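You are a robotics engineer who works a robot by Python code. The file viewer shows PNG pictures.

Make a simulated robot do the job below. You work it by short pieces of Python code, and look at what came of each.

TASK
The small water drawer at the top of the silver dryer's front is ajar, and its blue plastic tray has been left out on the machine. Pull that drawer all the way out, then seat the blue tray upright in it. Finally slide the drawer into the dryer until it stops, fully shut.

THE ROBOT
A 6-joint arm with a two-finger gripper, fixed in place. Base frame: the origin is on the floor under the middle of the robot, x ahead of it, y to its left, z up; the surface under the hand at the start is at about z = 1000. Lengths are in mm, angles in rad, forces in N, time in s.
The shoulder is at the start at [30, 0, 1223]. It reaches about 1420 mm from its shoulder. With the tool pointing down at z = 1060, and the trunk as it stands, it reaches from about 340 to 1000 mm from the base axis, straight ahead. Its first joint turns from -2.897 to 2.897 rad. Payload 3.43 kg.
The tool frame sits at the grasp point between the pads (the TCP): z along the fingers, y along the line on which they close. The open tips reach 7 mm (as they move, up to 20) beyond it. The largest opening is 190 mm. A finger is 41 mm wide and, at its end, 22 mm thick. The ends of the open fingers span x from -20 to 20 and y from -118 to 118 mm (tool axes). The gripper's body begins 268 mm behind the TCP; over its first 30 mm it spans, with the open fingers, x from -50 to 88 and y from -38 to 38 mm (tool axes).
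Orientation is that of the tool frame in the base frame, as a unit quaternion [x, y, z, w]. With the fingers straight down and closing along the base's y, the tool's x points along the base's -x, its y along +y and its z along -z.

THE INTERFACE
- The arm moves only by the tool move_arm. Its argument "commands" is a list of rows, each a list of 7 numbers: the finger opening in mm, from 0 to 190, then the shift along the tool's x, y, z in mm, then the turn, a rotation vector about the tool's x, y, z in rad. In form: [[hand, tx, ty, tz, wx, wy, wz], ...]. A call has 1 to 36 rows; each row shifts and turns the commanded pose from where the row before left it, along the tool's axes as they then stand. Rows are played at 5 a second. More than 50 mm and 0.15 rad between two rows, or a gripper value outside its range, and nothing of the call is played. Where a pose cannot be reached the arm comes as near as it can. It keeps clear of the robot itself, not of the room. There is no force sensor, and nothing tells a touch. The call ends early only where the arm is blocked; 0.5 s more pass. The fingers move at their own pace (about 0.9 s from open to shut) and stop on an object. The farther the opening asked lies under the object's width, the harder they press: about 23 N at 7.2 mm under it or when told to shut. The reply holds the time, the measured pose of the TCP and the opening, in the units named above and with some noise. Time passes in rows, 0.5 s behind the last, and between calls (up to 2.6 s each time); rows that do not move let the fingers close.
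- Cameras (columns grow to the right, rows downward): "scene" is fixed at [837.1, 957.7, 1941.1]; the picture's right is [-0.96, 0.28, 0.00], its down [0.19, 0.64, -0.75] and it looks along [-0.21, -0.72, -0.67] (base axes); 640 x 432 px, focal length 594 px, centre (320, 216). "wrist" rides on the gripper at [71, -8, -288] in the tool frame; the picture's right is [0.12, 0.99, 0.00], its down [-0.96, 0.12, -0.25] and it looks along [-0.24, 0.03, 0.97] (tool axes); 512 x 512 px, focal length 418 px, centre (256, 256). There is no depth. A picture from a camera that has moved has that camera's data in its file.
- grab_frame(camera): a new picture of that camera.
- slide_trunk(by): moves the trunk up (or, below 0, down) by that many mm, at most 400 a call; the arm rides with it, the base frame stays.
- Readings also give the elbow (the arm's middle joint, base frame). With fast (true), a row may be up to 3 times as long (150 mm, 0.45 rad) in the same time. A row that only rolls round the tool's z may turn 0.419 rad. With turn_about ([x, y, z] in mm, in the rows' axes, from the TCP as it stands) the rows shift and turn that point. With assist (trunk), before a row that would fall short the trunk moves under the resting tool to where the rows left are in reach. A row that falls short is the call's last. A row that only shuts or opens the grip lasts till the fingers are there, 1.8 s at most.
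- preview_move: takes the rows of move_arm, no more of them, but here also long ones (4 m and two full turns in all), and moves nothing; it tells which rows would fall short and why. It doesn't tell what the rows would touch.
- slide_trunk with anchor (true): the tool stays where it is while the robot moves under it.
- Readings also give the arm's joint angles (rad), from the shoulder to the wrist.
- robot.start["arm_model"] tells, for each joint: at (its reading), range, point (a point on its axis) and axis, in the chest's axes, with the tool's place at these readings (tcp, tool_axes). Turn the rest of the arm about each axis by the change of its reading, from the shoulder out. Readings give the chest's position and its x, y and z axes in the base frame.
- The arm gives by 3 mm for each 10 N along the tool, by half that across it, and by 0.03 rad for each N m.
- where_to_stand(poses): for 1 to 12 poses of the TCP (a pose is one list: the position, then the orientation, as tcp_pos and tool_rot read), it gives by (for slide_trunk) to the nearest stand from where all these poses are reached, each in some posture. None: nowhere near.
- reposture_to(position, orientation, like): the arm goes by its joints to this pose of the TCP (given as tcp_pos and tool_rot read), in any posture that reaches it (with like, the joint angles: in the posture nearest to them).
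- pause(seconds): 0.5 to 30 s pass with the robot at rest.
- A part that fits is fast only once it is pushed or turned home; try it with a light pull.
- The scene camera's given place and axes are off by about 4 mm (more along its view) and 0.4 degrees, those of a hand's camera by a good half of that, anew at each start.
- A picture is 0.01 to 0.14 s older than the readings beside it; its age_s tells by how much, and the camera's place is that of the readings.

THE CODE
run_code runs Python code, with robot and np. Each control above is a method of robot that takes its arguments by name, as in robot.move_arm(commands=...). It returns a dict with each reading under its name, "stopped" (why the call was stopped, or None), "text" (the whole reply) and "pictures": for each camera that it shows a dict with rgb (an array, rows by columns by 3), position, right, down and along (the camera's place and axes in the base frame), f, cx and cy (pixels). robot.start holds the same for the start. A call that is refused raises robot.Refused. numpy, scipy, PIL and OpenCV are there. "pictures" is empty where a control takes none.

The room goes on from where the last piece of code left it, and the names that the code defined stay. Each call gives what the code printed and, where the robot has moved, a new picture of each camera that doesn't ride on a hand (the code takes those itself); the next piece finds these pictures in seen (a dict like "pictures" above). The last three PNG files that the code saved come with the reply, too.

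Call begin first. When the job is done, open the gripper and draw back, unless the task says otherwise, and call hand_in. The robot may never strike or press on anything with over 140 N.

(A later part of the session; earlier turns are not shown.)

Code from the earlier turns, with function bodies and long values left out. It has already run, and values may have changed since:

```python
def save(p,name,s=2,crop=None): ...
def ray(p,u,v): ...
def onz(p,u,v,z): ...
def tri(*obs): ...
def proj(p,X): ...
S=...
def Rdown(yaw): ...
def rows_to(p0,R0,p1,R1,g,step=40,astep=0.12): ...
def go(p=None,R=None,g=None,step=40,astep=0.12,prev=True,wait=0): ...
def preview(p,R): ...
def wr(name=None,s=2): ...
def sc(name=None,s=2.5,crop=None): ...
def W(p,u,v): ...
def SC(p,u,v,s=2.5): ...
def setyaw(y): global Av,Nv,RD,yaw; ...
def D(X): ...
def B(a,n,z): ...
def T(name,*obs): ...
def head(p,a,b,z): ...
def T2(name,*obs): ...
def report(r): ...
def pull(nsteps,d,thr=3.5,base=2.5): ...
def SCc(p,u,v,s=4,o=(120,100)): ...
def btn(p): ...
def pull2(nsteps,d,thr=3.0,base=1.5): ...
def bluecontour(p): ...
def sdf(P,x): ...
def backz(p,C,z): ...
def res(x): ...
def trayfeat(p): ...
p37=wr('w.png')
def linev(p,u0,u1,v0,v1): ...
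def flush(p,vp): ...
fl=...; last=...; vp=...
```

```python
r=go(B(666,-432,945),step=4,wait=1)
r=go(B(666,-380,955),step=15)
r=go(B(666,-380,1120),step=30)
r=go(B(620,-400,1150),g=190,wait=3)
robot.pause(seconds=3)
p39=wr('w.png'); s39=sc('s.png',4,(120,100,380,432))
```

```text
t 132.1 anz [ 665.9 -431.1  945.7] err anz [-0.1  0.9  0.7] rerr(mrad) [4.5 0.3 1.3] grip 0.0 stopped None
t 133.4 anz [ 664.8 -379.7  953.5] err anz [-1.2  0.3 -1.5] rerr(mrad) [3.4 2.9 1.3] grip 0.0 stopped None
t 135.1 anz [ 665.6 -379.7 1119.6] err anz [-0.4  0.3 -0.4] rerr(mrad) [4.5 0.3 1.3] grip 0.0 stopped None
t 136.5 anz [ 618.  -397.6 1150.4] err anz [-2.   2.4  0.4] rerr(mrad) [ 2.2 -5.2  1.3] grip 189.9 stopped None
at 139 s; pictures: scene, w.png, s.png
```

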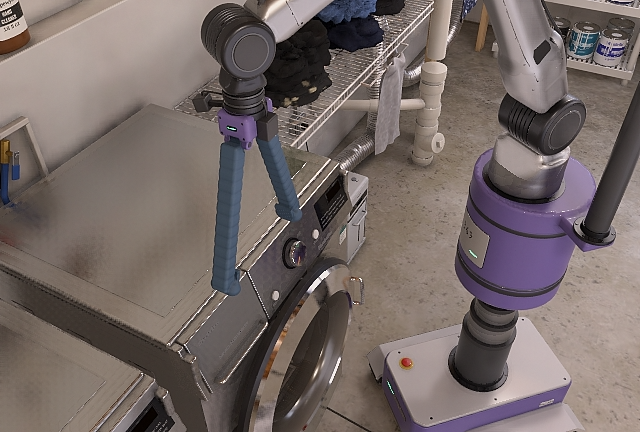

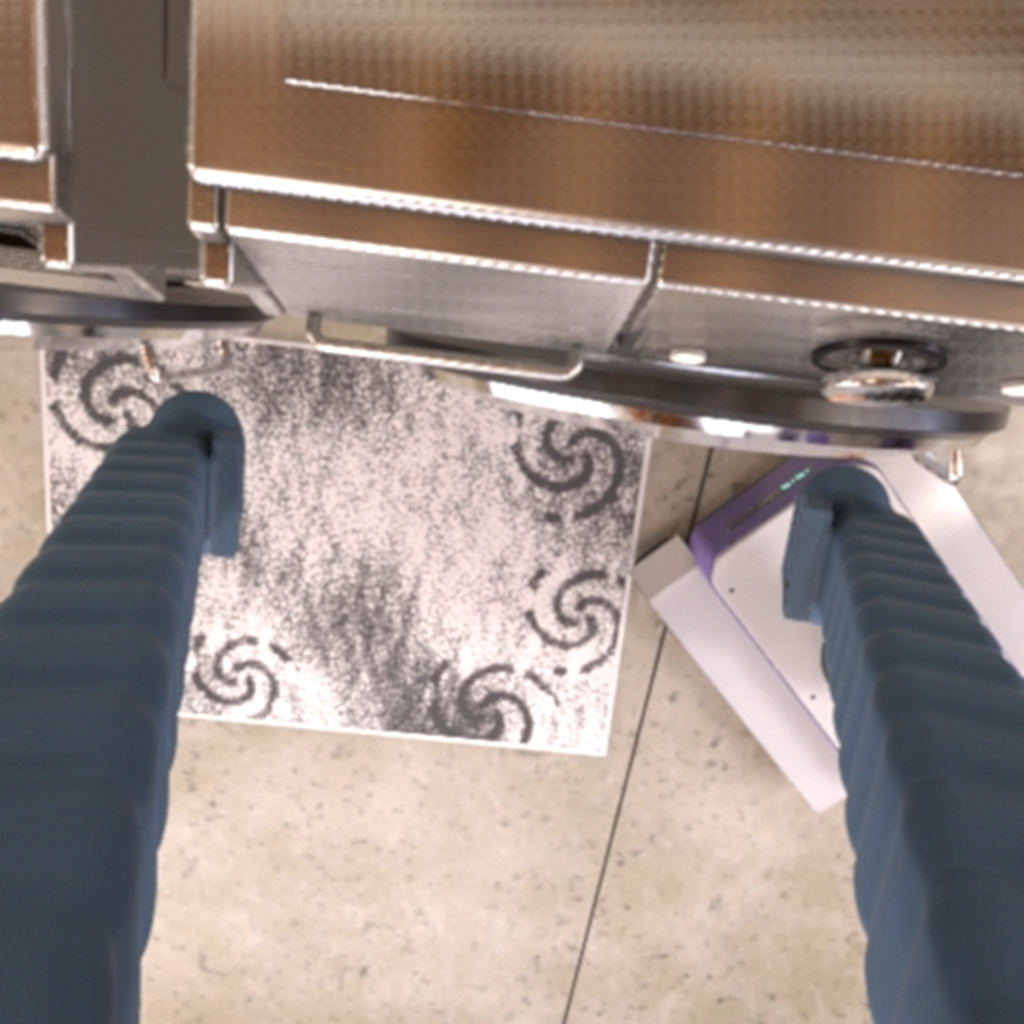

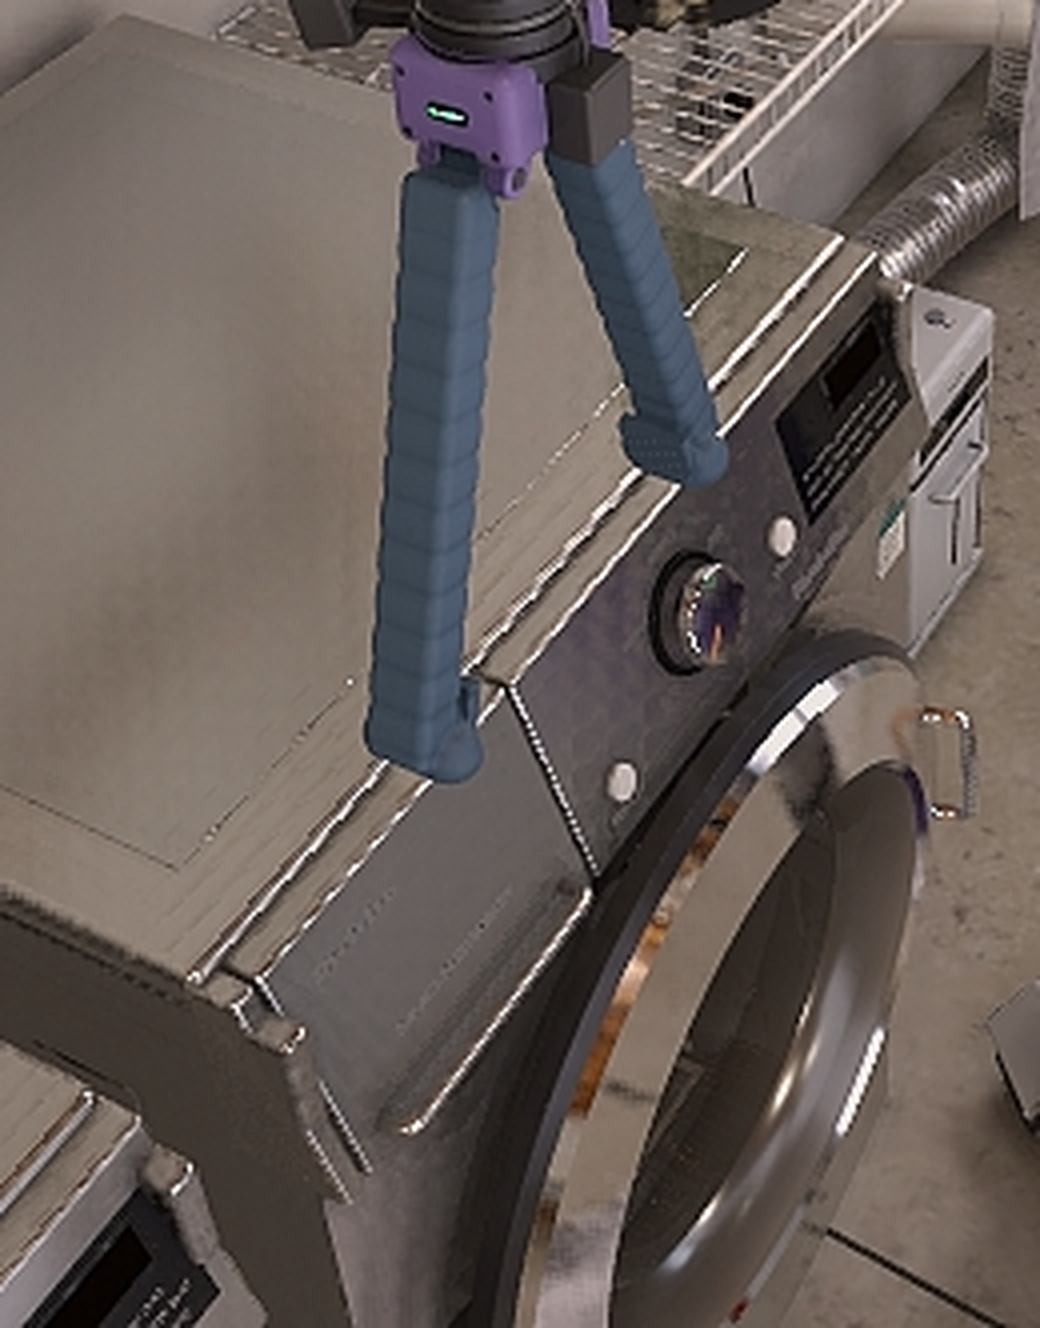

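Request:
hand_in()

```text
Handed in.
```

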